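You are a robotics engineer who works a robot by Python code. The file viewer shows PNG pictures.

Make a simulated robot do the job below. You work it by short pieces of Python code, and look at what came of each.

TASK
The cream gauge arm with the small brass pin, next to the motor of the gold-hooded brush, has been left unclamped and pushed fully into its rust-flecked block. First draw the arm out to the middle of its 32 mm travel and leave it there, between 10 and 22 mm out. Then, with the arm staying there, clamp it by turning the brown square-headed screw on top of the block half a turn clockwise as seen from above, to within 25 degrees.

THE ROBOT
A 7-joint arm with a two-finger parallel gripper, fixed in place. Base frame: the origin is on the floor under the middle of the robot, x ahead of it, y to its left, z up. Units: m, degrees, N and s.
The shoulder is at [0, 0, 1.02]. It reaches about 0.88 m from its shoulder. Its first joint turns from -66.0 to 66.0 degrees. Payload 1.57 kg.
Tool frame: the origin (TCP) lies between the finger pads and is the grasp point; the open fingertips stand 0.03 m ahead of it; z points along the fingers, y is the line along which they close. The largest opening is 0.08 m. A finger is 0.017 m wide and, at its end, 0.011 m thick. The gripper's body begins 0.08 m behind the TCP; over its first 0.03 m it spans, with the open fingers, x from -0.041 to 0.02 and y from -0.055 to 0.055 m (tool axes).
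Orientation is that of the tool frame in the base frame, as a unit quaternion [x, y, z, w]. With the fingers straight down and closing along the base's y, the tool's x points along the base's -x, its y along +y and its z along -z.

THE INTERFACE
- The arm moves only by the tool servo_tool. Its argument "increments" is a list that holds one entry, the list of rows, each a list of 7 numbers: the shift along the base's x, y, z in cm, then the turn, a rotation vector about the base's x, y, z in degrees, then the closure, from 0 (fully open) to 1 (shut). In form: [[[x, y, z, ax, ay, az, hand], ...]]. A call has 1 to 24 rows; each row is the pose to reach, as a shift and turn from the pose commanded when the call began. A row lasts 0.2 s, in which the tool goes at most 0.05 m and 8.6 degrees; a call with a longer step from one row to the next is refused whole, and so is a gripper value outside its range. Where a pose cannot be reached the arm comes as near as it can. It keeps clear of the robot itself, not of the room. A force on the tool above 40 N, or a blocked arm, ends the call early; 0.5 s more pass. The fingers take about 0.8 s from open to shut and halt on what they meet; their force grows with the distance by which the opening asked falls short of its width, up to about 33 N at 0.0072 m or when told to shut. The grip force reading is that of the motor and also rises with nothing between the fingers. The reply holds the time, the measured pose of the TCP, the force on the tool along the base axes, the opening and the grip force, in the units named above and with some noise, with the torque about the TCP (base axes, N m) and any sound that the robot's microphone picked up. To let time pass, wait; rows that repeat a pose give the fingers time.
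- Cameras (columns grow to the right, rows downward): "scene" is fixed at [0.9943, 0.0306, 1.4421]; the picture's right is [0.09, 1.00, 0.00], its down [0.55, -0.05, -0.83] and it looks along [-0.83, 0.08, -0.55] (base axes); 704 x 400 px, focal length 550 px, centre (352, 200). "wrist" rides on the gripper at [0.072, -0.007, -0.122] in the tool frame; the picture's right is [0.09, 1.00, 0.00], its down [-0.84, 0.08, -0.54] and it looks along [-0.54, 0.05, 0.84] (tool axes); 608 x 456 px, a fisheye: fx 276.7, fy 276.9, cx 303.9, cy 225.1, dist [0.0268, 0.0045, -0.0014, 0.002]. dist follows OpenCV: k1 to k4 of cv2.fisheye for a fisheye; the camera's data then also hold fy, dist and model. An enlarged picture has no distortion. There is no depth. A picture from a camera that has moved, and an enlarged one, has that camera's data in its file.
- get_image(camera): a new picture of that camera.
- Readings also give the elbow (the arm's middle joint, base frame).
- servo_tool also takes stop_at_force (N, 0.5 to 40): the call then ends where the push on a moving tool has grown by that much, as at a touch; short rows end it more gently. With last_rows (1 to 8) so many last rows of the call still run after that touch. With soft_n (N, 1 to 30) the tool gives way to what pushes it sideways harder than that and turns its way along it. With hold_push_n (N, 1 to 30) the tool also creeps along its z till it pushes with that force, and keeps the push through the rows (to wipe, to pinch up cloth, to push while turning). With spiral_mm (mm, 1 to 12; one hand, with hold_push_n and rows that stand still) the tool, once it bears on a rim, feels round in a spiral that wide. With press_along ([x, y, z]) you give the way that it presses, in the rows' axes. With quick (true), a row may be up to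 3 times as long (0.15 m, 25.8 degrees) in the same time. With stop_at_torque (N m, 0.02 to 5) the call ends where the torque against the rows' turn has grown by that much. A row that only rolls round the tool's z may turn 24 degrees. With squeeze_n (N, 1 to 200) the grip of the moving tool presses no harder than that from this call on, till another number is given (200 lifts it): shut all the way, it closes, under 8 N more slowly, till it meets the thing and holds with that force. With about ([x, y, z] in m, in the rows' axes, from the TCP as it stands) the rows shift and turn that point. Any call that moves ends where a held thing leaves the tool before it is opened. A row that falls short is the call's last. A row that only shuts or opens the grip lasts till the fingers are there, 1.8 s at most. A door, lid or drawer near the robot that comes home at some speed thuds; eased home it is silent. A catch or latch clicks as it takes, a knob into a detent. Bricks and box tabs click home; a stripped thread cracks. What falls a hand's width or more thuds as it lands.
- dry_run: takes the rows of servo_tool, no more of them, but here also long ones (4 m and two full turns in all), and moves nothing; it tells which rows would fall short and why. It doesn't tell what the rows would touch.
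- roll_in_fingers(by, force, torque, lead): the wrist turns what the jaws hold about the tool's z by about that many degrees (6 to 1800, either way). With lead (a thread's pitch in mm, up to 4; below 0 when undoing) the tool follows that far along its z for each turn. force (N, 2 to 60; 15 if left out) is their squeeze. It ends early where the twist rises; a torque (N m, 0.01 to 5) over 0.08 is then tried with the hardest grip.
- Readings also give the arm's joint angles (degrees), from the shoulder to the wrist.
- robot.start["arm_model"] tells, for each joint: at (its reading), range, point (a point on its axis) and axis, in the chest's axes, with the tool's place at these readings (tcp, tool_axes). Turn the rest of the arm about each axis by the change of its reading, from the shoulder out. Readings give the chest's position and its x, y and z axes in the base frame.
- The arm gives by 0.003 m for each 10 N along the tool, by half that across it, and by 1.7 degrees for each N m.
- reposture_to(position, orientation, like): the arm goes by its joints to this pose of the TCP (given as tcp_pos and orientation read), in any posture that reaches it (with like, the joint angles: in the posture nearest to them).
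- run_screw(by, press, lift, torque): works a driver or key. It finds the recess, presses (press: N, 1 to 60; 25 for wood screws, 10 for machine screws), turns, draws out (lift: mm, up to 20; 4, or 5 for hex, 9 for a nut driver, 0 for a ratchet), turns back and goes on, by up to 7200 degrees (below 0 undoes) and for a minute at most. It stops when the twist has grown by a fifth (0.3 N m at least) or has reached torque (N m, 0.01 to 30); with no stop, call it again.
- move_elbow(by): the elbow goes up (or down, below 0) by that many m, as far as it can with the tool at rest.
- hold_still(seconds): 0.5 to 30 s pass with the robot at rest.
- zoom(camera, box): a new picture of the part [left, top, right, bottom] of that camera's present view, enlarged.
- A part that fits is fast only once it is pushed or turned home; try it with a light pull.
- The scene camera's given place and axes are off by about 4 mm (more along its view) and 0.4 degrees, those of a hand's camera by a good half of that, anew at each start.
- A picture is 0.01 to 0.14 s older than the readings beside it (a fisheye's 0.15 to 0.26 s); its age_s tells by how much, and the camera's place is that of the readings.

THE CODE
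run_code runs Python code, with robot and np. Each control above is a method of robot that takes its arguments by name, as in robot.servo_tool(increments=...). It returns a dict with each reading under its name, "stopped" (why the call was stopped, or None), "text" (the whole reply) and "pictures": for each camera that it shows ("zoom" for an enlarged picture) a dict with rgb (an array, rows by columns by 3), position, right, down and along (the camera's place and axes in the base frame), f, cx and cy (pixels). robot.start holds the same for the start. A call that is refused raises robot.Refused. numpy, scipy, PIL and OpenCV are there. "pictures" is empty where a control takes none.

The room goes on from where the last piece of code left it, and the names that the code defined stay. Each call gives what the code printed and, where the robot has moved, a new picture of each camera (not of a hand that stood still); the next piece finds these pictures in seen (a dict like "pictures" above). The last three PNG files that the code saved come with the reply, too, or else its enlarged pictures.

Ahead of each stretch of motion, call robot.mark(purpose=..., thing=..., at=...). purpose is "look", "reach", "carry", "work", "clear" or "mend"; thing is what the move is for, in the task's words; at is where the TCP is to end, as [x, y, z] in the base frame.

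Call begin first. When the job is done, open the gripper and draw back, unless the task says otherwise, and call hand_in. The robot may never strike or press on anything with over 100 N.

Request:
begin()

```text
The code runs in /workdir/runs/start0.
t: 0.0
tcp_pos: [0.2637, 0.2586, 1.1693]
orientation: [0.0, 1.0, 0.0, 0.0]
contact_force: [0.4, 0.2, -0.1]
wrist_torque: [0.0, -0.01, 0.02]
grip_width: 0.0801
grip_force: 0.1
joint angles: [-44.5, 3.4, 8.5, 81.5, 0.0, 86.6, 44.5]
elbow: [0.0518, 0.0526, 1.3789]
chest position: [-0.0002, -0.0, 1.02]
chest axes: [[1.0, 0.0, 0.0], [0.0, 1.0, 0.0], [0.0, 0.0, 1.0]]
at 0 s; pictures: scene, wrist
```

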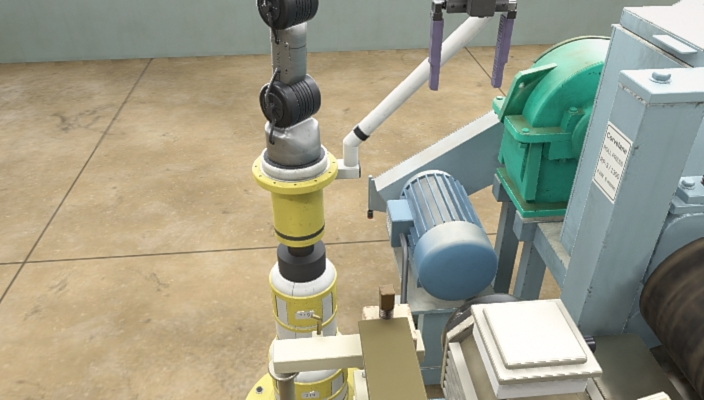

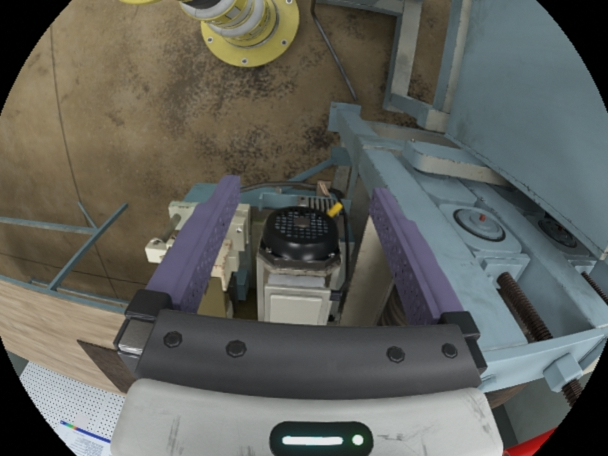

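```python
print(robot.start.keys())
for k,v in robot.start.items():
    if k!='pictures': print(k,v)
for c,p in robot.start['pictures'].items():
    print(c,{k:v for k,v in p.items() if k!='rgb'})
z=robot.zoom(camera='scene',box=[250,260,470,400])
z2=robot.zoom(camera='wrist',box=[120,170,280,330])
```

```text
dict_keys(['stopped', 'text', 't', 'tcp_pos', 'orientation', 'contact_force', 'wrist_torque', 'grip_width', 'grip_force', 'joint angles', 'elbow', 'chest position', 'chest axes', 'pictures', 'arm_model'])
stopped None
text t: 0.0
tcp_pos: [0.2637, 0.2586, 1.1693]
orientation: [0.0, 1.0, 0.0, 0.0]
contact_force: [0.4, 0.2, -0.1]
wrist_torque: [0.0, -0.01, 0.02]
grip_width: 0.0801
grip_force: 0.1
joint angles: [-44.5, 3.4, 8.5, 81.5, 0.0, 86.6, 44.5]
elbow: [0.0518, 0.0526, 1.3789]
chest position: [-0.0002, -0.0, 1.02]
chest axes: [[1.0, 0.0, 0.0], [0.0, 1.0, 0.0], [0.0, 0.0, 1.0]]
t 0.0
tcp_pos [0.2637, 0.2586, 1.1693]
orientation [0.0, 1.0, 0.0, 0.0]
contact_force [0.4, 0.2, -0.1]
wrist_torque [0.0, -0.01, 0.02]
grip_width 0.0801
grip_force 0.1
joint angles [-44.5, 3.4, 8.5, 81.5, 0.0, 86.6, 44.5]
elbow [0.0518, 0.0526, 1.3789]
chest position [-0.0002, -0.0, 1.02]
chest axes [[1.0, 0.0, 0.0], [0.0, 1.0, 0.0], [0.0, 0.0, 1.0]]
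arm_model {'at': [-44.48, 3.37, 8.47, 81.54, 0.0, 86.62, 44.48], 'range': [[-64.0, 64.0], [-84.0, 118.0], [-26.0, 95.0], [2.0, 147.0], [-164.0, 164.0], [-115.0, 115.0], [-172.0, 172.0]], 'point': [[0.0, 0.0, -0.118], [0.0, 0.0, 0.0], [0.0078, 0.0076, 0.1845], [0.0548, 0.0538, 0.3595], [0.1222, 0.12, 0.3826], [0.2628, 0.2582, 0.371], [0.2628, 0.2582, 0.305]], 'axis': [[0.0, 0.0, -1.0], [-0.7007, 0.7134, 0.0], [-0.7007, 0.7134, 0.0], [-0.7007, 0.7134, 0.0], [0.7122, 0.6995, -0.059], [-0.7007, 0.7134, 0.0], [0.0, -0.0001, -1.0]], 'slides': [False, False, False, False, False, False, False], 'tcp': [0.2628, 0.2581, 0.15], 'tool_axes': [[-1.0, -0.0001, 0.0], [-0.0001, 1.0, -0.0001], [0.0, -0.0001, -1.0]]}
scene {'position': array([0.9943, 0.0306, 1.4421]), 'right': array([0.0932, 0.9956, 0.    ]), 'down': array([ 0.5518, -0.0517, -0.8324]), 'along': array([-0.8288,  0.0776, -0.5542]), 'f': 549.5, 'cx': 352.0, 'cy': 200.0, 'age_s': 0.047}
wrist {'position': array([0.1901, 0.2517, 1.2923]), 'right': array([-9.290e-02,  9.956e-01,  4.000e-04]), 'down': array([0.8363, 0.0778, 0.5427]), 'along': array([ 0.5404,  0.0508, -0.8399]), 'f': 276.7, 'cx': 303.9, 'cy': 225.1, 'fy': 276.9, 'dist': array([ 0.0268,  0.0045, -0.0014,  0.002 ]), 'model': 'fisheye', 'age_s': 0.25}
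at 0 s; pictures: 002_zoom.png, 003_zoom.png
```

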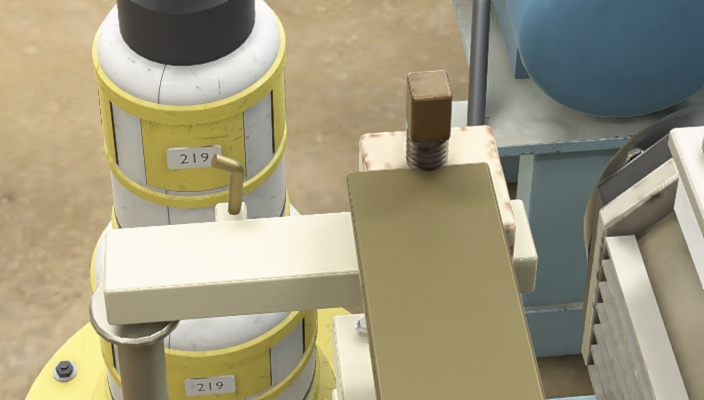

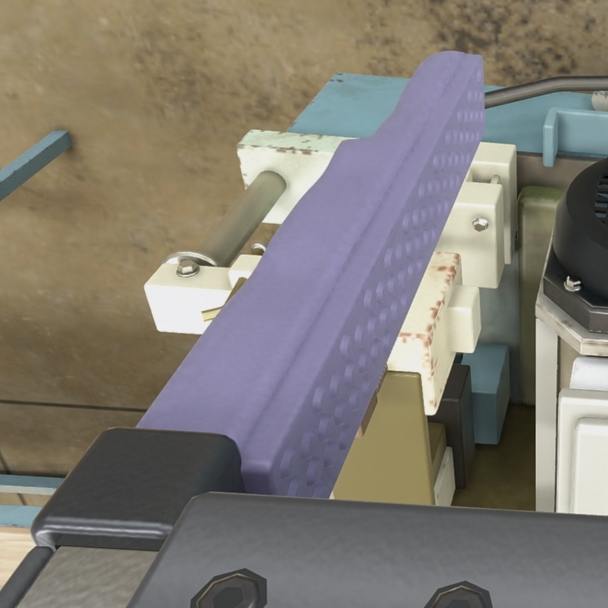

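```python
import cv2
from PIL import Image
from scipy.spatial.transform import Rotation as R
def ray(p,u,v):
    if p.get('model')=='fisheye':
        K=np.array([[p['f'],0,p['cx']],[0,p['fy'],p['cy']],[0,0,1]])
        xy=cv2.fisheye.undistortPoints(np.array([[[u,v]]],float),K,np.array(p['dist']))[0,0]
    else:
        xy=[(u-p['cx'])/p['f'],(v-p['cy'])/p.get('fy',p['f'])]
    d=np.array(p['along'])+xy[0]*np.array(p['right'])+xy[1]*np.array(p['down'])
    return np.array(p['position']),d/np.linalg.norm(d)
def tri(*rs):
    A=np.zeros((3,3));b=np.zeros(3)
    for o,d in rs:
        M=np.eye(3)-np.outer(d,d);A+=M;b+=M@o
    x=np.linalg.solve(A,b)
    return x,[float(np.linalg.norm(np.cross(x-o,d))) for o,d in rs]
def proj(p,X):
    d=np.array(X)-p['position'];c=np.array([d@p['right'],d@p['down'],d@p['along']])
    if p.get('model')=='fisheye':
        K=np.array([[p['f'],0,p['cx']],[0,p['fy'],p['cy']],[0,0,1]])
        return cv2.fisheye.distortPoints(np.array([[c[:2]/c[2]]]),K,np.array(p['dist']))[0,0]
    return np.array([p['cx']+p['f']*c[0]/c[2],p['cy']+p.get('fy',p['f'])*c[1]/c[2]])
def onz(p,u,v,z):
    o,d=ray(p,u,v);return o+d*(z-o[2])/d[2]
S0=z['pictures']['zoom'];W0=z2['pictures']['zoom']
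for p in (S0,W0): print({k:v for k,v in p.items() if k!='rgb'})
print('pin tip',tri(ray(S0,216,160),ray(W0,204,316)))
print('arm outer end top near (+x) corner',tri(ray(S0,104,291),ray(W0,158,331)))
print('arm outer end top far (-x) corner',tri(ray(S0,107,230),ray(W0,145,286)))
print('block top far right corner',tri(ray(S0,490,126),ray(W0,428,336)))
print('gold top far right corner',tri(ray(S0,488,163),ray(W0,418,375)))
z3=robot.zoom(camera='scene',box=[340,275,450,385])
z4=robot.zoom(camera='scene',box=[260,290,370,400])
z5=robot.zoom(camera='scene',box=[330,140,704,400])
```

```text
{'position': array([0.9943, 0.0306, 1.4421]), 'right': array([0.0932, 0.9956, 0.    ]), 'down': array([ 0.5518, -0.0517, -0.8324]), 'along': array([-0.8288,  0.0776, -0.5542]), 'f': 1570.0, 'cx': 329.1, 'cy': -171.4, 'age_s': 0.047}
{'position': array([0.1901, 0.2517, 1.2923]), 'right': array([-9.290e-02,  9.956e-01,  4.000e-04]), 'down': array([0.8363, 0.0778, 0.5427]), 'along': array([ 0.5404,  0.0508, -0.8399]), 'f': 836.9, 'cx': 680.5, 'cy': 207.6, 'age_s': 0.25}
pin tip (array([0.50526661, 0.02594821, 0.94652861]), [0.0013686565229989896, 0.001368656522998996])
arm outer end top near (+x) corner (array([ 0.5467699 , -0.02334811,  0.9166132 ]), [0.0012128771377414508, 0.0012128771377414296])
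arm outer end top far (-x) corner (array([ 0.51312942, -0.02281246,  0.91632829]), [0.0010984449621641809, 0.0010984449621640488])
block top far right corner (array([0.50281274, 0.14623181, 0.95293307]), [0.0011315090350085635, 0.001131509035008657])
gold top far right corner (array([0.52830107, 0.14028918, 0.95687148]), [0.0013921643361863357, 0.0013921643361862628])
at 0 s; pictures: 004_zoom.png, 005_zoom.png, 006_zoom.png
```

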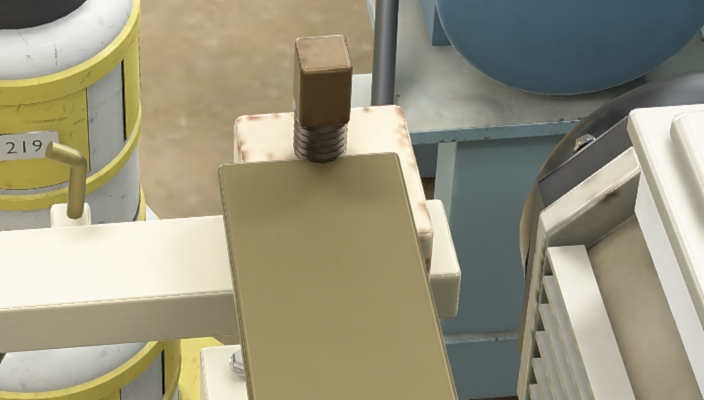

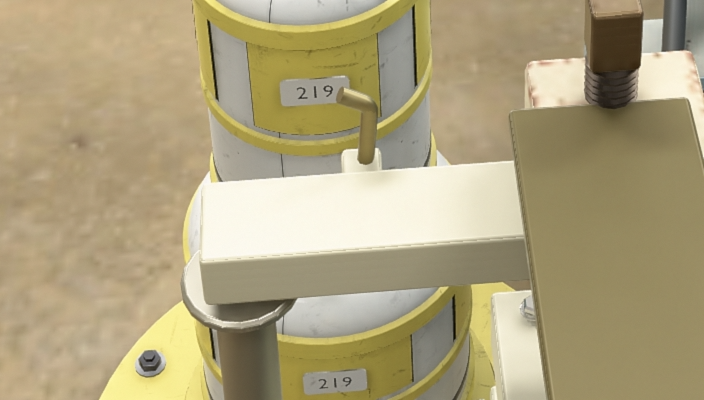

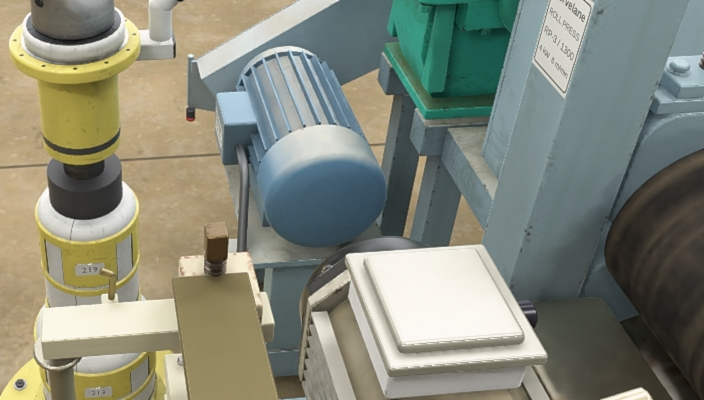

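```python
S3=z3['pictures']['zoom'];S4=z4['pictures']['zoom']
print('disc',tri(ray(S4,240,287),ray(W0,190,268)))
print('boss far-left top',tri(ray(S4,342,151),ray(W0,229,272)))
print('tail top -x corner',tri(ray(S3,441,200),ray(W0,473,310)))
print('tail top +x corner',tri(ray(S3,461,274),ray(W0,475,351)))
print('block top +x right',tri(ray(S3,431,234),ray(W0,431,414)))
for zz in (0.9165,):
    for uv in [(203,185),(201,262),(514,161),(523,235)]: print(uv,onz(S4,*uv,zz))
    for uv in [(441,200),(461,274)]: print(uv,onz(S3,*uv,zz))
for zz in (0.99,1.0,1.01):
    print([onz(S3,*uv,zz).round(4) for uv in [(295,38),(345,35),(352,68),(300,72)]])
def rows_to(dp,rv,hand,n,h0=None):
    out=[]
    for i in range(1,n+1):
        t=i/n;s=t*t*(3-2*t)
        h=hand if h0 is None else h0+(hand-h0)*t
        out.append([*(np.array(dp)*100*s),*(np.array(rv)*s),h])
    return [[[float(a) for a in r] for r in out]]
p0=np.array(robot.start['tcp_pos'])
tgt=np.array([0.53,0.0,1.02])
print(robot.dry_run(increments=rows_to(tgt-p0,[0,0,90],0,17))['text'])
```

```text
disc (array([ 0.52715569, -0.01518381,  0.88047347]), [0.0037324032116057056, 0.0037324032116056814])
boss far-left top (array([0.50057956, 0.02501441, 0.91386764]), [0.0009224529522950174, 0.0009224529522949918])
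tail top -x corner (array([0.51360305, 0.1614954 , 0.9165254 ]), [0.0004164574530414336, 0.000416457453041525])
tail top +x corner (array([0.54630355, 0.1615568 , 0.91590073]), [0.0007545509901189982, 0.0007545509901190487])
block top +x right (array([0.56146953, 0.14479627, 0.95405002]), [0.0018036913870498556, 0.0018036913870498003])
(203, 185) [ 0.51461689 -0.02206078  0.9165    ]
(201, 262) [ 0.54777169 -0.02191287  0.9165    ]
(514, 161) [0.51375227 0.08517644 0.9165    ]
(523, 235) [0.54644327 0.08475559 0.9165    ]
(441, 200) [0.51369197 0.16190282 0.9165    ]
(461, 274) [0.5470019  0.16213768 0.9165    ]
[array([0.506 , 0.1094, 0.99  ]), array([0.5061, 0.1261, 0.99  ]), array([0.5219, 0.1259, 0.99  ]), array([0.5221, 0.1088, 0.99  ])]
[array([0.5168, 0.1076, 1.    ]), array([0.5169, 0.1239, 1.    ]), array([0.5323, 0.1238, 1.    ]), array([0.5326, 0.1071, 1.    ])]
[array([0.5276, 0.1059, 1.01  ]), array([0.5277, 0.1218, 1.01  ]), array([0.5428, 0.1217, 1.01  ]), array([0.543 , 0.1053, 1.01  ])]
every row is in reach
at 0 s; pictures: scene, wrist
```

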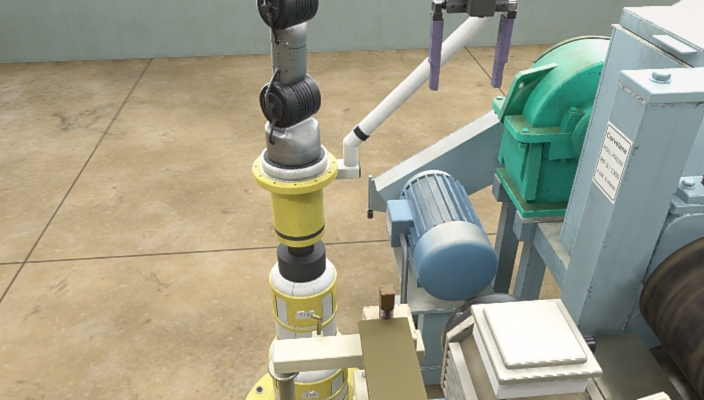

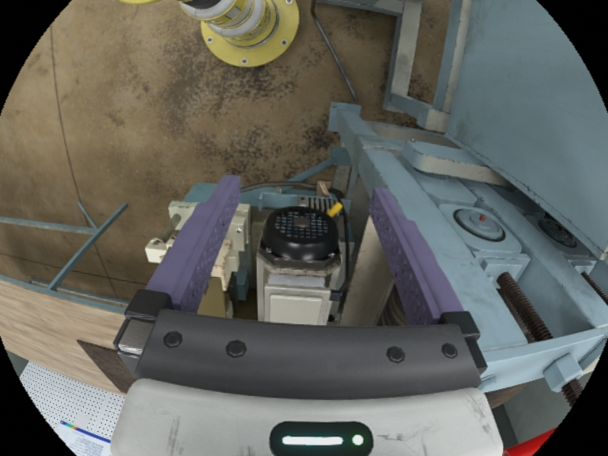

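```python
robot.mark(purpose='reach',thing='cream gauge arm',at=[0.53,0.003,0.925])
tgt=np.array([0.53,0.003,1.0])
r=robot.servo_tool(increments=rows_to(tgt-p0,[0,0,90],0,17))
print(r['text'])
```

```text
t: 3.7
tcp_pos: [0.5311, 0.0024, 1.0021]
orientation: [-0.706, 0.708, 0.001, 0.0]
contact_force: [-0.4, -0.5, 0.9]
wrist_torque: [-0.03, -0.01, 0.02]
grip_width: 0.0801
grip_force: 0.0
joint angles: [-0.3, 31.5, 12.9, 64.6, 0.1, 71.0, -89.6]
elbow: [0.2426, 0.0019, 1.2888]
joints allow a turn about the tool's z of: [260.0, -80.0]
chest position: [-0.0002, -0.0, 1.02]
chest axes: [[1.0, 0.0, 0.0], [0.0, 1.0, 0.0], [0.0, 0.0, 1.0]]
at 4 s; pictures: scene, wrist
```

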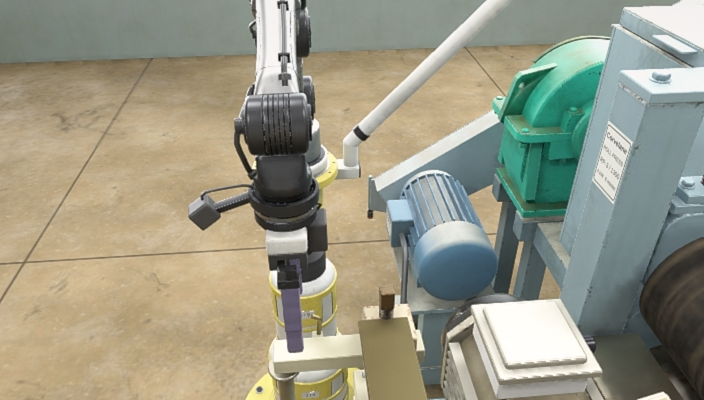

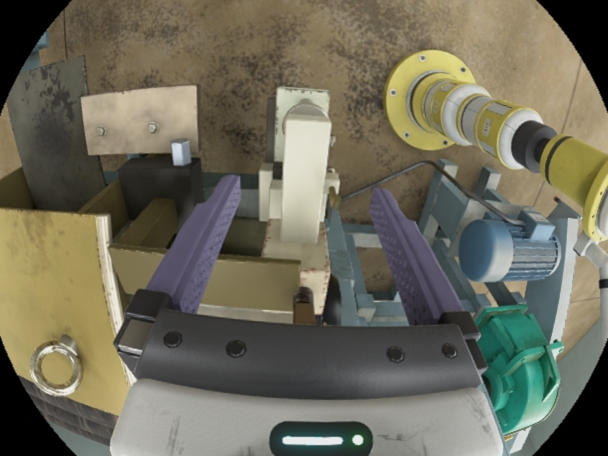

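```python
W1=seen['wrist'];last=r
a=robot.zoom(camera='wrist',box=[240,80,380,220]);W1a=a['pictures']['zoom']
b=robot.zoom(camera='wrist',box=[235,195,375,335]);W1b=b['pictures']['zoom']
c=robot.zoom(camera='scene',box=[250,280,450,400]);S1c=c['pictures']['zoom']
for p in (W1a,W1b,S1c): print({k:v for k,v in p.items() if k!='rgb'})
```

```text
{'position': array([ 0.536 , -0.0697,  1.1224]), 'right': array([-9.959e-01, -9.050e-02,  1.000e-04]), 'down': array([-0.076 ,  0.8358,  0.5438]), 'along': array([-0.0492,  0.5415, -0.8393]), 'f': 1068.0, 'cx': 276.4, 'cy': 627.7, 'age_s': 0.238}
{'position': array([ 0.536 , -0.0697,  1.1224]), 'right': array([-9.959e-01, -9.050e-02,  1.000e-04]), 'down': array([-0.076 ,  0.8358,  0.5438]), 'along': array([-0.0492,  0.5415, -0.8393]), 'f': 1118.9, 'cx': 298.7, 'cy': 127.7, 'age_s': 0.238}
{'position': array([0.9943, 0.0306, 1.4421]), 'right': array([0.0932, 0.9956, 0.    ]), 'down': array([ 0.5518, -0.0517, -0.8324]), 'along': array([-0.8288,  0.0776, -0.5542]), 'f': 1831.7, 'cx': 358.7, 'cy': -266.7, 'age_s': 0.035}
at 4 s; pictures: 011_zoom.png, 012_zoom.png, 013_zoom.png
```

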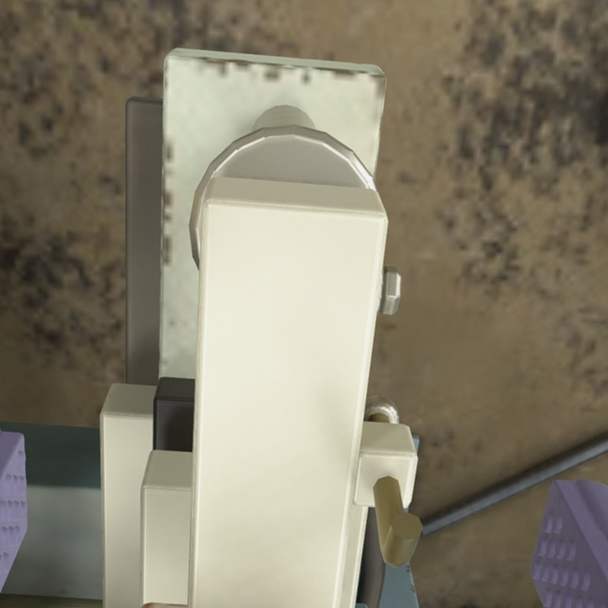

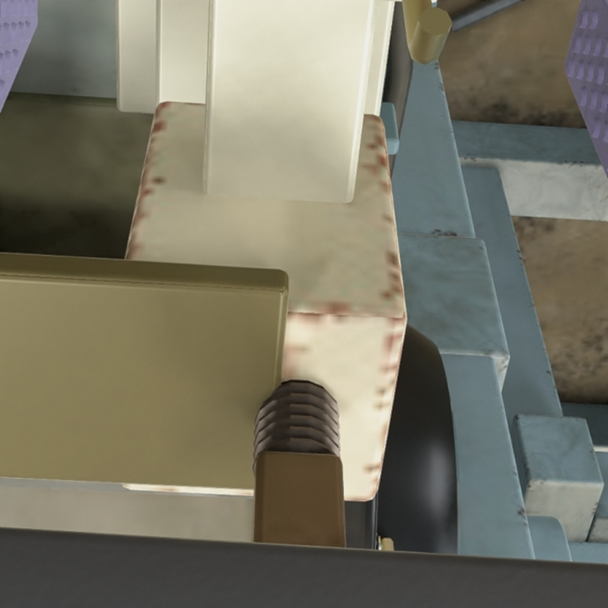

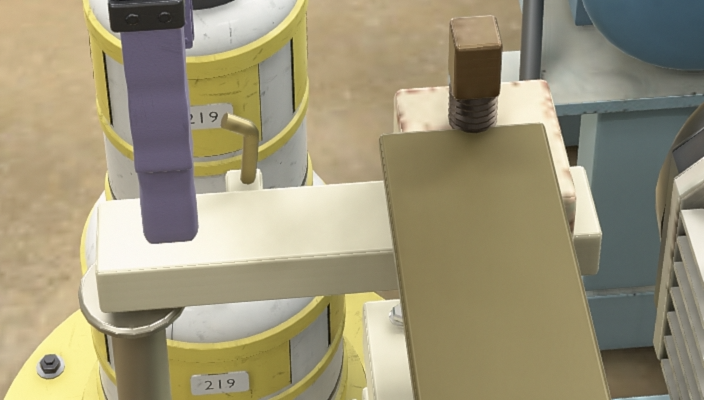

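```python
print('end top +x',tri(ray(S4,201,262),ray(W1a,205,201),ray(W0,158,331)))
print('end top -x',tri(ray(S4,203,185),ray(W1a,387,213),ray(W0,145,286)))
print('end top +x',tri(ray(S4,201,262),ray(W1a,205,201)))
print('end top -x',tri(ray(S4,203,185),ray(W1a,387,213)))
print('end bottom +x',tri(ray(S4,205,305),ray(W1a,211,177)))
print('bolt head',tri(ray(W0,187,269),ray(W1a,399,291)))
print('boss top -x -y',tri(ray(S4,342,151),ray(W1a,417,455)))
print('pin tip',tri(ray(S4,341,96),ray(W1a,407,526)))
print('block top -x -y',tri(ray(S3,235,117),ray(W1b,405,317)))
print('block top -x +y',tri(ray(S3,403,105),ray(W1b,375,500)))
print('gold top -x -y',tri(ray(S3,219,166),ray(W1b,288,288)))
print('screw head bottom +x -y',tri(ray(S3,300,126),ray(W1b,257,452)))
zt=0.9155
for n,uv in [('bolt',(385,268)),('bolt',(383,314))]: print(n,onz(W1a,*uv,0.904))
for n,uv in [('boss',(362,452)),('boss',(355,503)),('boss',(411,506)),('edge+x',(188,600)),('edge-x',(343,600))]: print(n,onz(W1a,*uv,zt))
for n,uv in [('arm@block',(204,193)),('arm@block',(353,202))]: print(n,onz(W1b,*uv,zt))
for zz in (0.89,0.885,0.88):
    print([onz(W1a,*uv,zz).round(4) for uv in [(190,225),(285,125),(377,195)]],[onz(S4,*uv,zz).round(4) for uv in [(181,285),(243,331),(297,300)]])
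```

```text
end top +x (array([ 0.54633967, -0.0249443 ,  0.91522305]), [0.0028905358367486106, 0.002967760772517314, 0.0012979960073663593])
end top -x (array([ 0.51277019, -0.02519882,  0.91460228]), [0.002935381586512901, 0.003556963646416549, 0.0014785236078115227])
end top +x (array([ 0.54476266, -0.02467585,  0.91160414]), [0.002483672082164968, 0.0024836720821649776])
end top -x (array([ 0.51016865, -0.02513005,  0.91001088]), [0.002713817149930647, 0.002713817149930728])
end bottom +x (array([ 0.54479295, -0.025048  ,  0.89004341]), [0.0024840118003591543, 0.002484011800359178])
bolt head (array([ 0.50773682, -0.00903338,  0.90212919]), [0.0031674831815615406, 0.00316748318156148])
boss top -x -y (array([0.49576266, 0.02419078, 0.90629665]), [0.002034035222613125, 0.0020340352226130873])
pin tip (array([0.50115632, 0.02509001, 0.938927  ]), [0.00200017870902498, 0.002000178709024936])
block top -x -y (array([0.49837918, 0.09010412, 0.94674965]), [0.0011690609025521714, 0.0011690609025520949])
block top -x +y (array([0.49719428, 0.14933574, 0.94610618]), [0.0009356529596150506, 0.0009356529596150327])
gold top -x -y (array([0.52380703, 0.08175033, 0.94990842]), [0.0012942115476458939, 0.0012942115476458176])
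screw head bottom +x -y (array([0.52765069, 0.10806239, 0.96977598]), [0.001209056543729931, 0.001209056543730058])
bolt [ 0.50932655 -0.01612706  0.904     ]
bolt [ 0.50839329 -0.00696412  0.904     ]
boss [0.51004306 0.0186838  0.9155    ]
boss [0.50996066 0.03050893 0.9155    ]
boss [0.49787939 0.03012894 0.9155    ]
edge+x [0.54453464 0.05814101 0.9155    ]
edge-x [0.50949309 0.05495885 0.9155    ]
arm@block [0.54385362 0.0834917  0.9155    ]
arm@block [0.50957605 0.08295584 0.9155    ]
[array([ 0.5494, -0.0177,  0.89  ]), array([ 0.5314, -0.0384,  0.89  ]), array([ 0.5114, -0.0271,  0.89  ])] [array([ 0.5345, -0.0311,  0.89  ]), array([ 0.5555, -0.0099,  0.89  ]), array([0.5445, 0.0082, 0.89  ])]
[array([ 0.5496, -0.0166,  0.885 ]), array([ 0.5314, -0.0378,  0.885 ]), array([ 0.5109, -0.0262,  0.885 ])] [array([ 0.5303, -0.0317,  0.885 ]), array([ 0.5516, -0.0103,  0.885 ]), array([0.5404, 0.008 , 0.885 ])]
[array([ 0.5499, -0.0155,  0.88  ]), array([ 0.5313, -0.0371,  0.88  ]), array([ 0.5103, -0.0252,  0.88  ])] [array([ 0.5262, -0.0322,  0.88  ]), array([ 0.5476, -0.0106,  0.88  ]), array([0.5364, 0.0078, 0.88  ])]
at 4 s; pictures: none, as the robot has not moved
```

```python
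print('bracket',tri(ray(S1c,364,303),ray(W1a,143,485)))
a=robot.zoom(camera='wrist',box=[204,110,404,260]);W1f=a['pictures']['zoom']
c=robot.zoom(camera='scene',box=[240,290,357,357]);S1f=c['pictures']['zoom']
h=robot.hold_still(seconds=0.5) if False else None
tcp1=np.array([0.5296,0.003,1.0001])
for sx in (1,-1):
    for sy in (1,-1):
        for t in (0.04,0.051):
            X=tcp1+[sx*t,sy*0.0085,-0.03];print(sx,sy,t,proj(W1f,X).round(1),proj(S1f,X).round(1))
```

```text
bracket (array([0.55314845, 0.06156845, 0.88325153]), [0.015179725789054377, 0.015179725789054303])
1 1 0.04 [120.6 349.9] [357.3 317.7]
1 1 0.051 [ 70.8 345.9] [358.2 363.7]
1 -1 0.04 [117.5 278.1] [265.7 324.3]
1 -1 0.051 [ 64.8 273.6] [265.2 370.4]
-1 1 0.04 [473.6 378.3] [352.   20.7]
-1 1 0.051 [520.8 382.1] [351.3 -15.7]
-1 -1 0.04 [490.2 309.8] [269.3  26. ]
-1 -1 0.051 [540. 314.] [269.8 -10.5]
at 4 s; pictures: 014_zoom.png, 015_zoom.png
```

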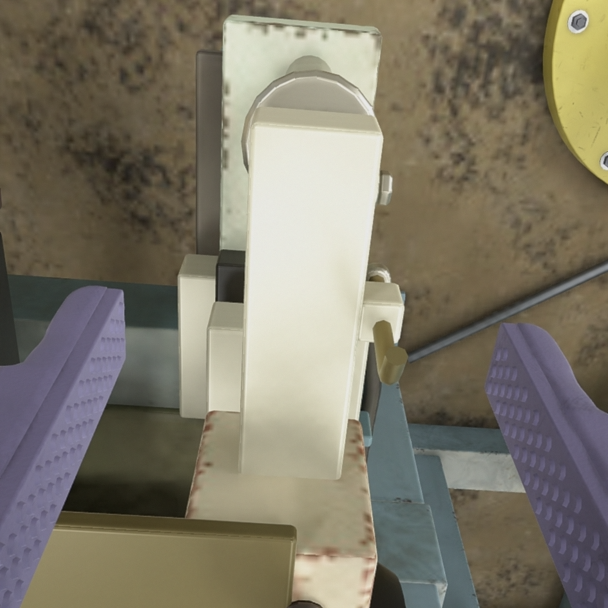

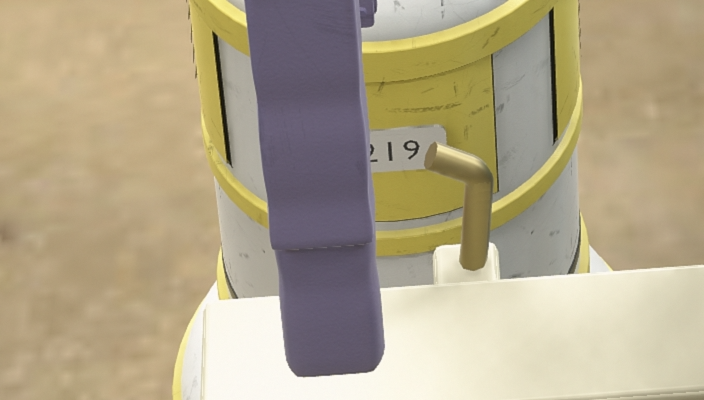

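```python
from scipy.optimize import least_squares
def corr(p,e):
    q=dict(p);A=np.array([p['right'],p['down'],p['along']]).T
    q['position']=p['position']+A@e[:3]
    B=A@R.from_rotvec(e[3:6]).as_matrix()
    q['right'],q['down'],q['along']=B.T
    return q
def iss(p): return p['position'][0]>0.9
tcp0=np.array([0.2628,0.2581,1.17])
known=[(W1f,(123,290),tcp1+[.04,-.0085,-.03]),(W1f,(126,360),tcp1+[.04,.0085,-.03]),(W1f,(502,323),tcp1+[-.04,-.0085,-.03]),(W1f,(486,391),tcp1+[-.04,.0085,-.03]),(S1f,(335,374),tcp1+[.050,0,-.029])]
obs={'end+x':[(S4,(201,262)),(W1a,(205,201)),(W0,(158,331))],
'end-x':[(S4,(203,185)),(W1a,(387,213)),(W0,(145,286))],
'endbot+x':[(S4,(205,305)),(W1a,(211,177))],
'bolt':[(W0,(187,269)),(W1a,(399,291))],
'boss':[(S4,(342,151)),(W1a,(417,455)),(W0,(229,272))],
'pin':[(S4,(341,96)),(W1a,(407,526)),(W0,(204,316))],
'blk-x-y':[(S3,(235,117)),(W1b,(405,317))],
'blk-x+y':[(S3,(403,105)),(W1b,(375,500)),(W0,(428,336))],
'gold':[(S3,(219,166)),(W1b,(288,288))],
'tail-x':[(S3,(441,200)),(W0,(473,310))],
'tail+x':[(S3,(461,274)),(W0,(475,351))]}
def ba(obs,known):
    names=list(obs)
    x0=np.concatenate([np.zeros(12)]+[tri(*[ray(p,*uv) for p,uv in obs[n]])[0] for n in names])
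    def res(x):
        es,ew=x[:6],x[6:12];out=[es[:3]/[.004,.004,.006],es[3:]/np.radians(.35),ew[:3]/.0023,ew[3:]/np.radians(.2)]
        def one(p,uv,X):
            q=corr(p,es if iss(p) else ew);dist=(X-q['position'])@q['along']
            return (proj(q,X)-uv)*dist/p['f']/(0.0003+0.0006*dist)
        for p,uv,X in known: out.append(one(p,uv,X))
        for i,n in enumerate(names):
            for p,uv in obs[n]: out.append(one(p,uv,x[12+3*i:15+3*i]))
        return np.concatenate(out)
    s=least_squares(res,x0,x_scale=0.001)
    print('cost',s.cost,'scene',s.x[:6].round(4),'wrist',s.x[6:12].round(4))
    P={n:s.x[12+3*i:15+3*i] for i,n in enumerate(names)}
    for n in P: print(n,P[n].round(4))
    return s.x[:6],s.x[6:12],P
es,ew,P=ba(obs,known)
C=lambda p:corr(p,es if iss(p) else ew)
zt=(P['end+x'][2]+P['end-x'][2])/2
for n,uv in [('boss',(362,452)),('boss',(355,503)),('edge+x',(188,600)),('edge-x',(343,600))]: print(n,onz(C(W1a),*uv,zt))
for n,uv in [('arm@block',(204,193)),('arm@block',(353,202))]: print(n,onz(C(W1b),*uv,zt))
for zz in (1.0,1.005,1.01):
    print([onz(C(S3),*uv,zz).round(4) for uv in [(295,38),(345,35),(352,68),(300,72)]])
for uv in [(100,415),(143,485)]: print('bracket',tri(ray(C(S1c),364,303),ray(C(W1a),*uv)))
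```

```text
cost 39.84698708242337 scene [-0.0006 -0.0056  0.0043 -0.0115 -0.0076  0.0071] wrist [-0.0007 -0.0029  0.0019 -0.002  -0.0068  0.0017]
end+x [ 0.5468 -0.0294  0.9147]
end-x [ 0.5135 -0.0296  0.9134]
endbot+x [ 0.5473 -0.0294  0.8936]
bolt [ 0.5082 -0.0121  0.9004]
boss [0.5003 0.0186 0.9108]
pin [0.5055 0.0191 0.9431]
blk-x-y [0.5026 0.0831 0.9497]
blk-x+y [0.5021 0.1407 0.9494]
gold [0.5271 0.075  0.9525]
tail-x [0.5135 0.1558 0.9133]
tail+x [0.546  0.1557 0.913 ]
boss [0.51245408 0.01733045 0.91402591]
boss [0.51242912 0.02907801 0.91402591]
edge+x [0.54689078 0.05646327 0.91402591]
edge-x [0.51208266 0.05337857 0.91402591]
arm@block [0.54634613 0.08169543 0.91402591]
arm@block [0.51229937 0.08122018 0.91402591]
[array([0.5184, 0.101 , 1.    ]), array([0.5186, 0.1172, 1.    ]), array([0.5338, 0.1171, 1.    ]), array([0.5339, 0.1005, 1.    ])]
[array([0.5237, 0.1002, 1.005 ]), array([0.5239, 0.1162, 1.005 ]), array([0.5389, 0.1161, 1.005 ]), array([0.539 , 0.0998, 1.005 ])]
[array([0.529 , 0.0994, 1.01  ]), array([0.5292, 0.1152, 1.01  ]), array([0.544 , 0.1151, 1.01  ]), array([0.5441, 0.099 , 1.01  ])]
bracket (array([0.56341792, 0.0464612 , 0.89092688]), [0.022501069711504416, 0.022501069711504545])
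bracket (array([0.55557581, 0.05582823, 0.8861357 ]), [0.01318035871032933, 0.013180358710329486])
at 4 s; pictures: none, as the robot has not moved
```

```python
cmd=tcp1.copy()
g=np.array([0.5297,0.049,0.920])
robot.mark(purpose='reach',thing='cream gauge arm',at=g.tolist())
d=g-cmd;n=8;rows=[]
sm=lambda t:(lambda t:t*t*(3-2*t))(min(max(t,0),1))
for i in range(1,n+1):
    t=i/n
    rows.append([d[0]*100*sm(t/0.6),d[1]*100*sm(t/0.6),d[2]*100*sm(t),0,0,0,0.0])
r=robot.servo_tool(increments=[[[float(a) for a in q] for q in rows]]);cmd=g.copy()
print(r['text'])
a=robot.zoom(camera='wrist',box=[204,110,404,330]);W2a=a['pictures']['zoom']
c=robot.zoom(camera='scene',box=[250,280,450,400]);S2c=c['pictures']['zoom']
```

```text
t: 5.6
tcp_pos: [0.5294, 0.0486, 0.9214]
orientation: [-0.706, 0.708, 0.001, 0.0]
contact_force: [0.4, 0.8, 0.5]
wrist_torque: [-0.01, 0.01, -0.04]
grip_width: 0.0801
grip_force: 0.1
joint angles: [-5.2, 33.8, 18.4, 68.3, 0.1, 59.5, -84.7]
elbow: [0.267, 0.0234, 1.2651]
joints allow a turn about the tool's z of: [250.0, -80.0]
chest position: [-0.0002, -0.0, 1.02]
chest axes: [[1.0, 0.0, 0.0], [0.0, 1.0, 0.0], [0.0, 0.0, 1.0]]
at 6 s; pictures: scene, wrist, 017_zoom.png, 018_zoom.png
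```

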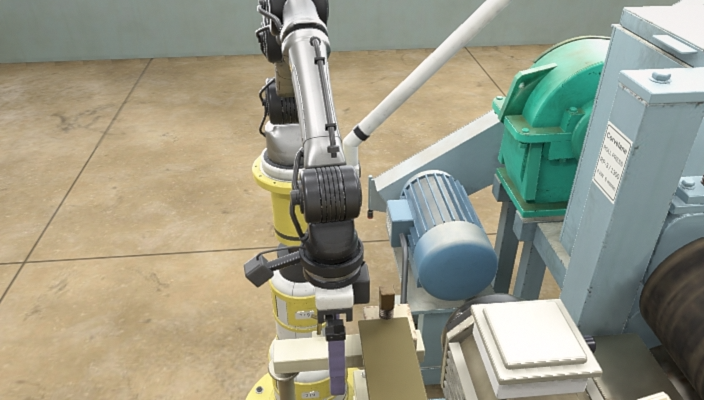

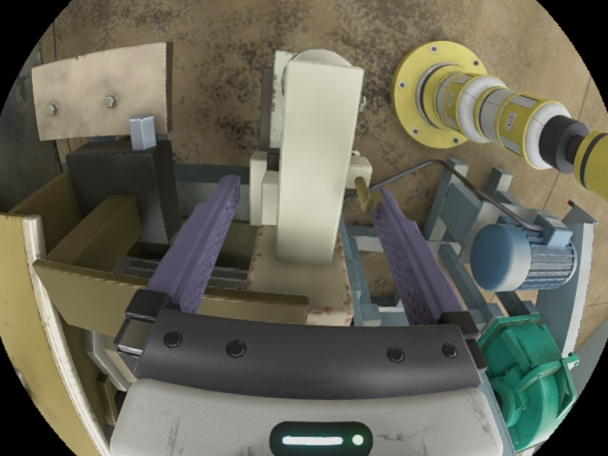

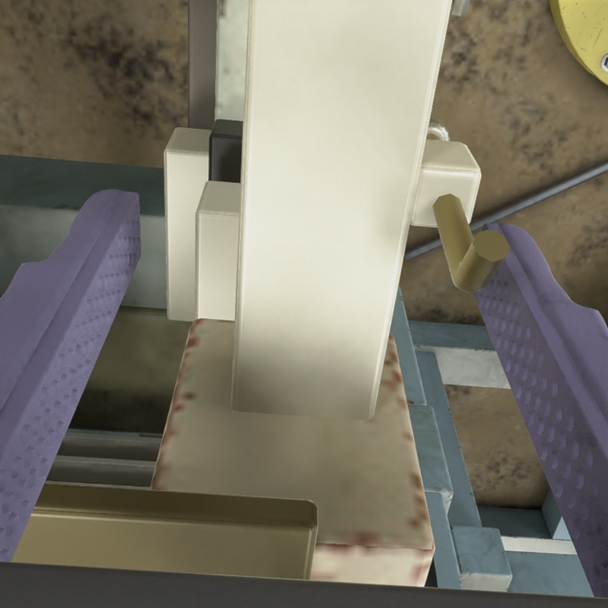

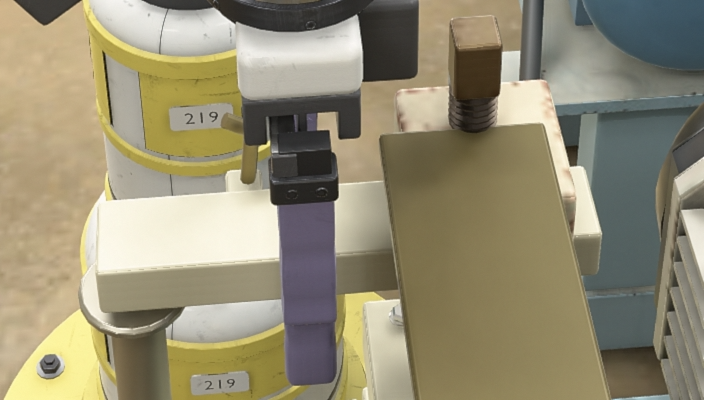

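```python
r=robot.servo_tool(increments=[[[0,0,0,0,0,0,1.0]]])
print(r['text'])
```

```text
t: 6.8
tcp_pos: [0.5269, 0.0481, 0.9199]
orientation: [-0.707, 0.707, 0.001, -0.001]
contact_force: [-6.9, 0.3, 1.0]
mean force: [-3.19, 0.32, 0.64]
wrist_torque: [-0.31, -0.55, 0.04]
grip_width: 0.0347
grip_force: 32.9
joint angles: [-5.2, 33.6, 18.5, 68.5, 0.0, 59.5, -84.8]
elbow: [0.2672, 0.0236, 1.2647]
joints allow a turn about the tool's z of: [250.0, -80.0]
chest position: [-0.0003, -0.0, 1.02]
chest axes: [[1.0, 0.0, 0.0001], [0.0, 1.0, 0.0], [-0.0001, 0.0, 1.0]]
at 7 s; pictures: scene, wrist
```

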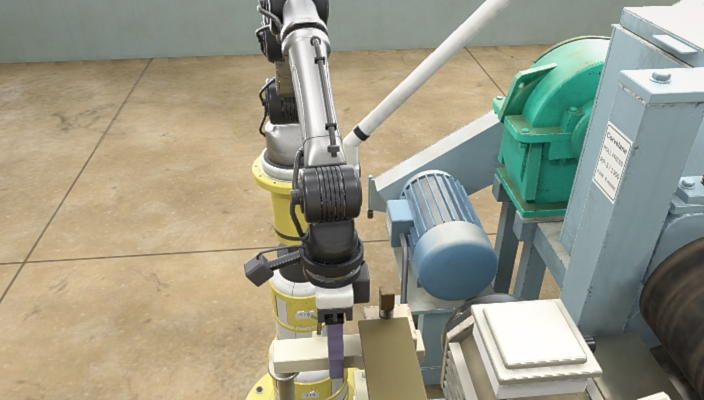

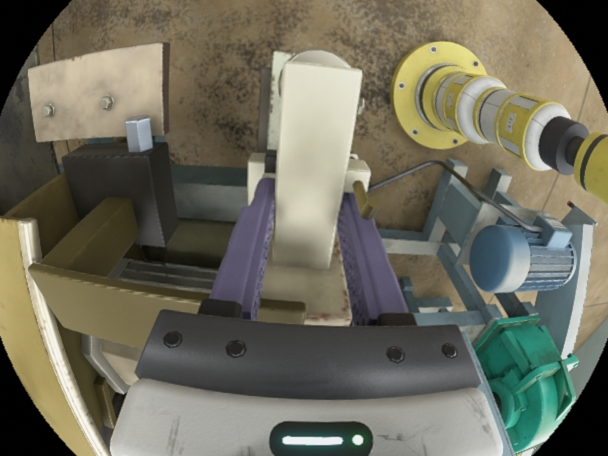

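```python
W3=seen['wrist'];print(W3['position'])
g=cmd+[-0.001,-0.0165,0]
robot.mark(purpose='work',thing='cream gauge arm',at=g.tolist())
r=robot.servo_tool(increments=rows_to(g-cmd,[0,0,0],1.0,6),stop_at_force=28);cmd=g.copy()
print(r['text'])
c=robot.zoom(camera='scene',box=[250,280,450,400]);S3c=c['pictures']['zoom']
a=robot.zoom(camera='wrist',box=[204,110,404,330]);W3a=a['pictures']['zoom'];print(W3a['position'])
```

```text
[ 0.5345 -0.0245  1.0408]
t: 8.4
tcp_pos: [0.5282, 0.0351, 0.9205]
orientation: [-0.707, 0.707, 0.001, -0.001]
contact_force: [-2.0, 3.3, 0.4]
wrist_torque: [-0.06, -0.08, -0.04]
grip_width: 0.0348
grip_force: 32.5
joint angles: [-3.7, 33.3, 18.6, 68.8, 0.0, 59.3, -86.3]
elbow: [0.2639, 0.019, 1.2682]
joints allow a turn about the tool's z of: [250.0, -80.0]
chest position: [-0.0002, 0.0001, 1.02]
chest axes: [[1.0, 0.0, 0.0], [0.0, 1.0, -0.0001], [0.0, 0.0001, 1.0]]
[ 0.5341 -0.0393  1.043 ]
at 8 s; pictures: scene, wrist, 023_zoom.png, 024_zoom.png
```

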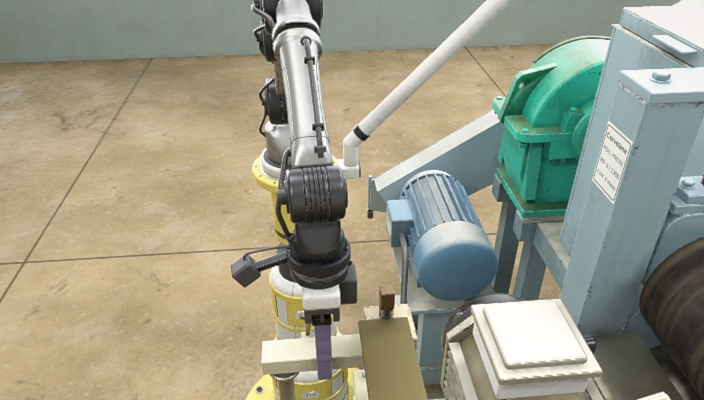

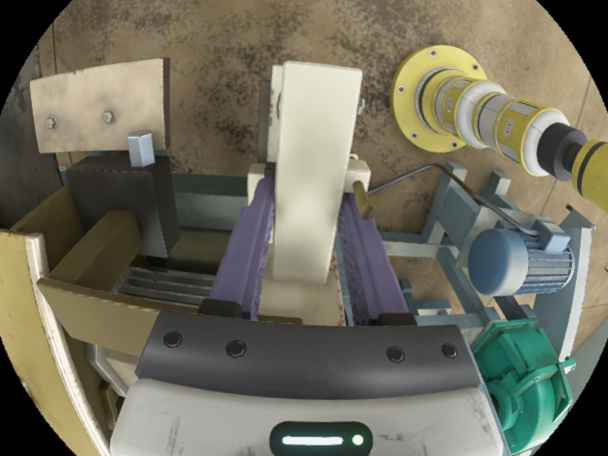

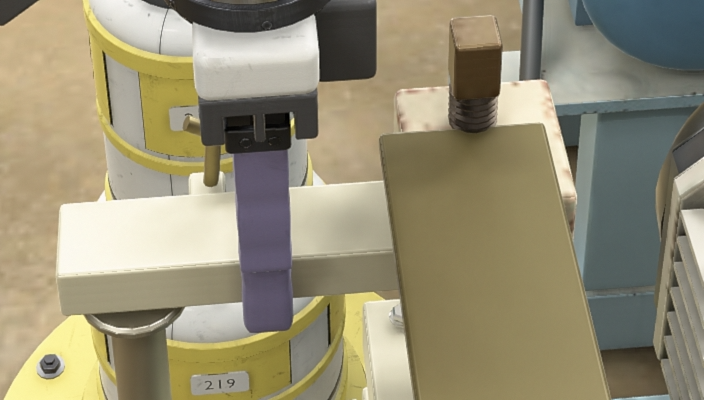

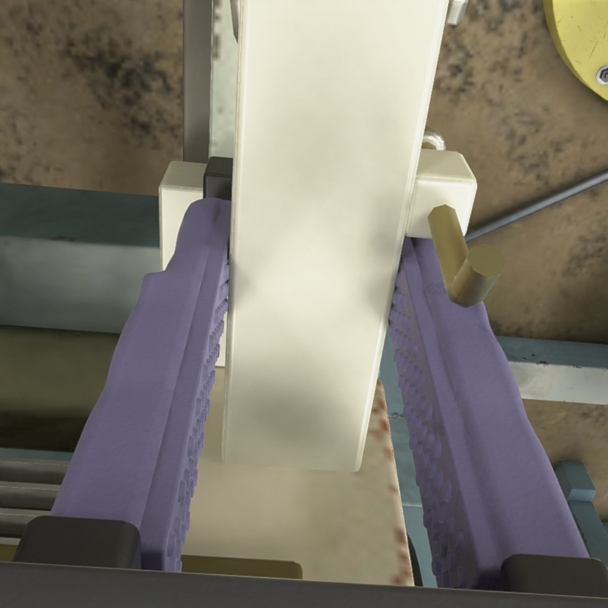

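```python
def travel(p):
    g0=cv2.cvtColor(S1c['rgb'],cv2.COLOR_RGB2GRAY);
    return None
print(onz(C(S1c),96,273,zt),onz(C(S3c),56,277,zt))
print(onz(C(S1c),98,202,zt),onz(C(S3c),60,205,zt))
im=np.vstack([S1c['rgb'][180:330,30:280],S3c['rgb'][180:330,30:280]])
Image.fromarray(im).resize((750,900),Image.LANCZOS).save('cmp.png')
```

```text
[ 0.54593609 -0.02921567  0.91402591] [ 0.54630243 -0.04346948  0.91402591]
[ 0.51283723 -0.02936299  0.91402591] [ 0.51287543 -0.04348098  0.91402591]
at 8 s; pictures: cmp.png
```

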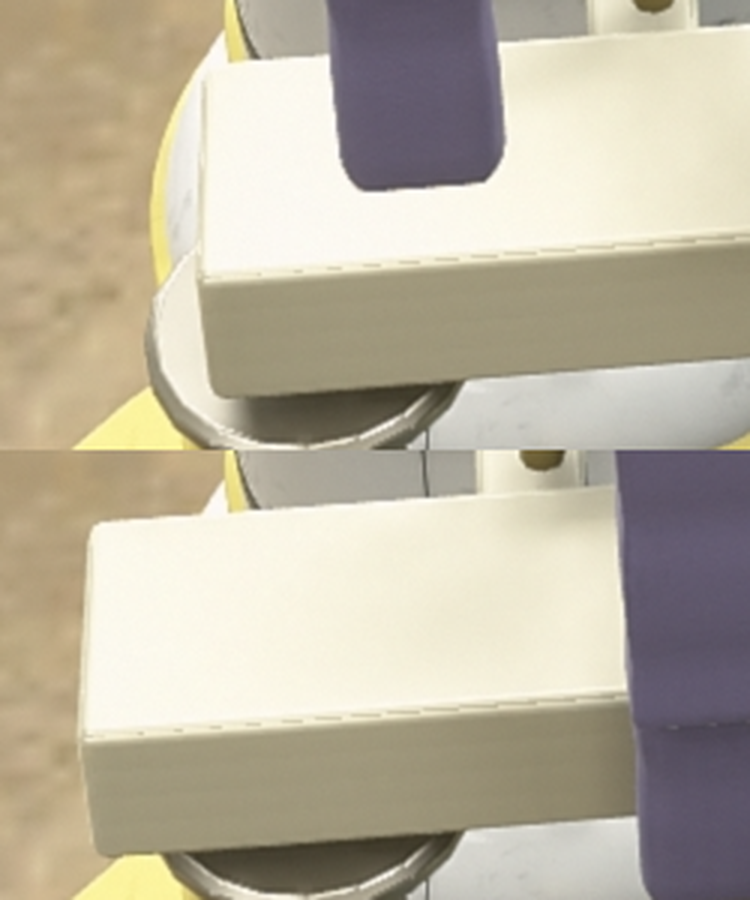

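```python
robot.mark(purpose='clear',thing='cream gauge arm',at=cmd.tolist())
r=robot.servo_tool(increments=[[[0,0,0,0,0,0,0.35]]]);print(r['text'])
g=np.array([0.5285,0.080,1.002])
robot.mark(purpose='reach',thing='brown square-headed screw',at=[0.5285,0.110,1.002])
if r['grip_width']>0.045:
    d=g-cmd;n=8;rows=[]
    for i in range(1,n+1):
        t=i/n
        rows.append([d[0]*100*sm(t),d[1]*100*sm((t-0.35)/0.65),d[2]*100*sm(t/0.85),0,0,0,0.35])
    r=robot.servo_tool(increments=[[[float(a) for a in q] for q in rows]]);cmd=g.copy()
    print(r['text'])
    a=robot.zoom(camera='wrist',box=[234,190,374,330]);W4a=a['pictures']['zoom'];print(W4a['position'])
    c=robot.zoom(camera='scene',box=[250,280,450,400]);S4c=c['pictures']['zoom']
```

```text
t: 9.0
tcp_pos: [0.5288, 0.0327, 0.9203]
orientation: [-0.707, 0.707, 0.0, 0.0]
contact_force: [0.6, -0.2, 0.1]
mean force: [-0.94, 0.96, 0.31]
wrist_torque: [-0.02, 0.03, 0.06]
grip_width: 0.0521
grip_force: 0.0
joint angles: [-3.6, 33.5, 18.6, 68.6, 0.0, 59.4, -86.4]
elbow: [0.2654, 0.0144, 1.2642]
joints allow a turn about the tool's z of: [250.0, -80.0]
chest position: [-0.0002, -0.0, 1.02]
chest axes: [[1.0, 0.0, 0.0], [0.0, 1.0, 0.0], [0.0, 0.0, 1.0]]
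t: 11.0
tcp_pos: [0.5285, 0.079, 1.003]
orientation: [-0.707, 0.707, 0.001, -0.001]
contact_force: [-0.7, -0.3, 0.3]
wrist_torque: [-0.02, -0.03, 0.0]
grip_width: 0.0521
grip_force: 0.0
joint angles: [-8.6, 32.4, 12.6, 63.2, 0.0, 72.0, -81.4]
elbow: [0.2458, 0.0383, 1.2861]
joints allow a turn about the tool's z of: [250.0, -90.0]
chest position: [-0.0002, -0.0, 1.02]
chest axes: [[1.0, 0.0, 0.0], [0.0, 1.0, 0.0], [0.0, 0.0, 1.0]]
[0.5345 0.0068 1.1244]
at 11 s; pictures: scene, wrist, 028_zoom.png, 029_zoom.png
```

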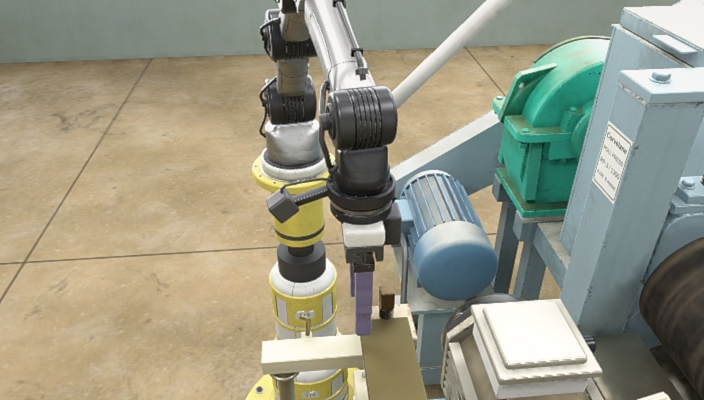

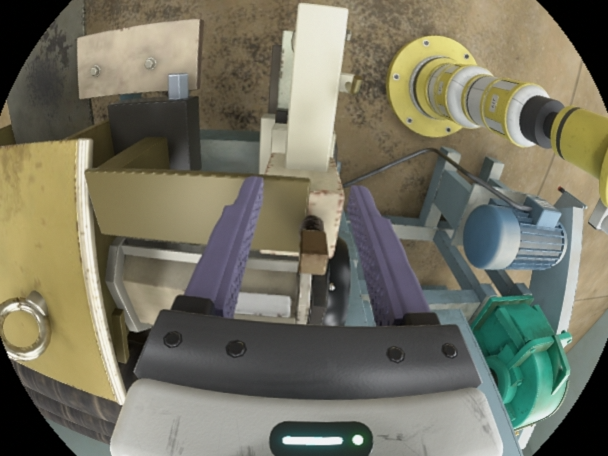

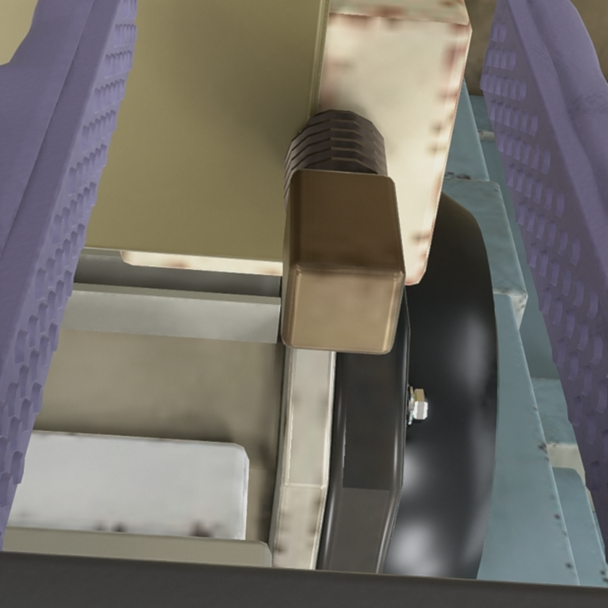

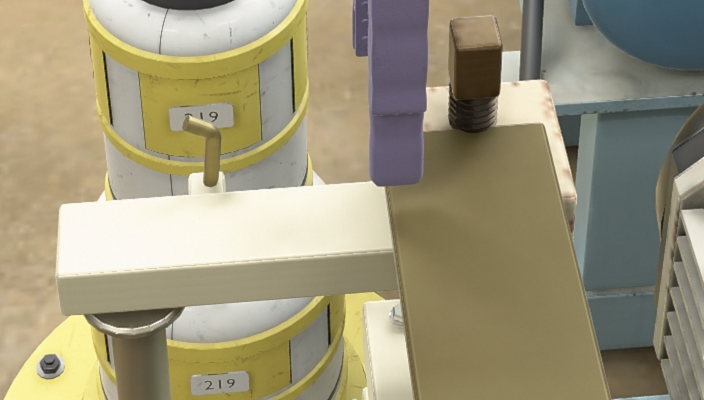

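```python
c=robot.zoom(camera='scene',box=[320,275,437,342]);S4f=c['pictures']['zoom']
tcp4=W4a['position']+[-0.0064,0.0727,-0.1223];print(tcp4)
obs2=dict(obs)
obs2.update({'s-x-y':[(S3,(294,38)),(W4a,(404,272))],'s-x+y':[(S3,(346,35)),(W4a,(391,355))],'s+x+y':[(S3,(353,69)),(W4a,(282,347))],'s+x-y':[(S3,(300,73)),(W4a,(287,265))],
'sb+x-y':[(S3,(300,126)),(W4a,(290,169)),(W1b,(257,452))]})
obs2['blk-x-y']=obs['blk-x-y']+[(W4a,(471,24))]
obs2['blk-x+y']=obs['blk-x+y']+[(W4a,(424,286))]
known2=known+[(S4c,(397,183),tcp4+[.036,0,-.029])]
es,ew,P=ba(obs2,known2)
ctr=np.mean([P[k] for k in ('s-x-y','s-x+y','s+x+y','s+x-y')],0);print(ctr)
print([onz(C(W4a),*uv,ctr[2]).round(4) for uv in [(404,272),(391,355),(282,347),(287,265)]])
print('finger pred',proj(C(S4f),tcp4+[.036,0,-.029]),proj(C(S4f),tcp4+[.038,0,0.0]), proj(C(S4f),ctr))
print(robot.dry_run(increments=[[[0,3,0,0,0,0,.35],[0,3,0,0,0,-60,1],[0,3,0,0,0,-120,1],[0,3,0,0,0,-179,1]]])['text'])
```

```text
[0.5281 0.0795 1.0021]
cost 135.8298419339986 scene [ 0.0034 -0.0097 -0.0058 -0.0121 -0.0122  0.0045] wrist [-0.0013 -0.0035 -0.0004 -0.006  -0.0038  0.0035]
end+x [ 0.5471 -0.0298  0.9153]
end-x [ 0.5135 -0.0301  0.914 ]
endbot+x [ 0.5473 -0.0299  0.8934]
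bolt [ 0.5082 -0.0124  0.901 ]
boss [0.5003 0.0185 0.9117]
pin [0.5054 0.019  0.9441]
blk-x-y [0.5008 0.0865 0.9492]
blk-x+y [0.5011 0.1423 0.9519]
gold [0.5269 0.0758 0.953 ]
tail-x [0.5135 0.157  0.9155]
tail+x [0.5464 0.157  0.9151]
s-x-y [0.5132 0.1035 0.9988]
s-x+y [0.5127 0.1206 0.9977]
s+x+y [0.5292 0.1203 0.9979]
s+x-y [0.5298 0.1034 0.9991]
sb+x-y [0.5299 0.104  0.9719]
[0.5212368  0.11197746 0.9983626 ]
[array([0.513 , 0.1042, 0.9984]), array([0.5128, 0.1202, 0.9984]), array([0.5292, 0.12  , 0.9984]), array([0.5297, 0.1043, 0.9984])]
finger pred [264.64203747 349.26236973] [266.0051299  250.04580771] [405.32958605  85.23196957]
every row is in reach
at 11 s; pictures: scene, wrist, 031_zoom.png
```

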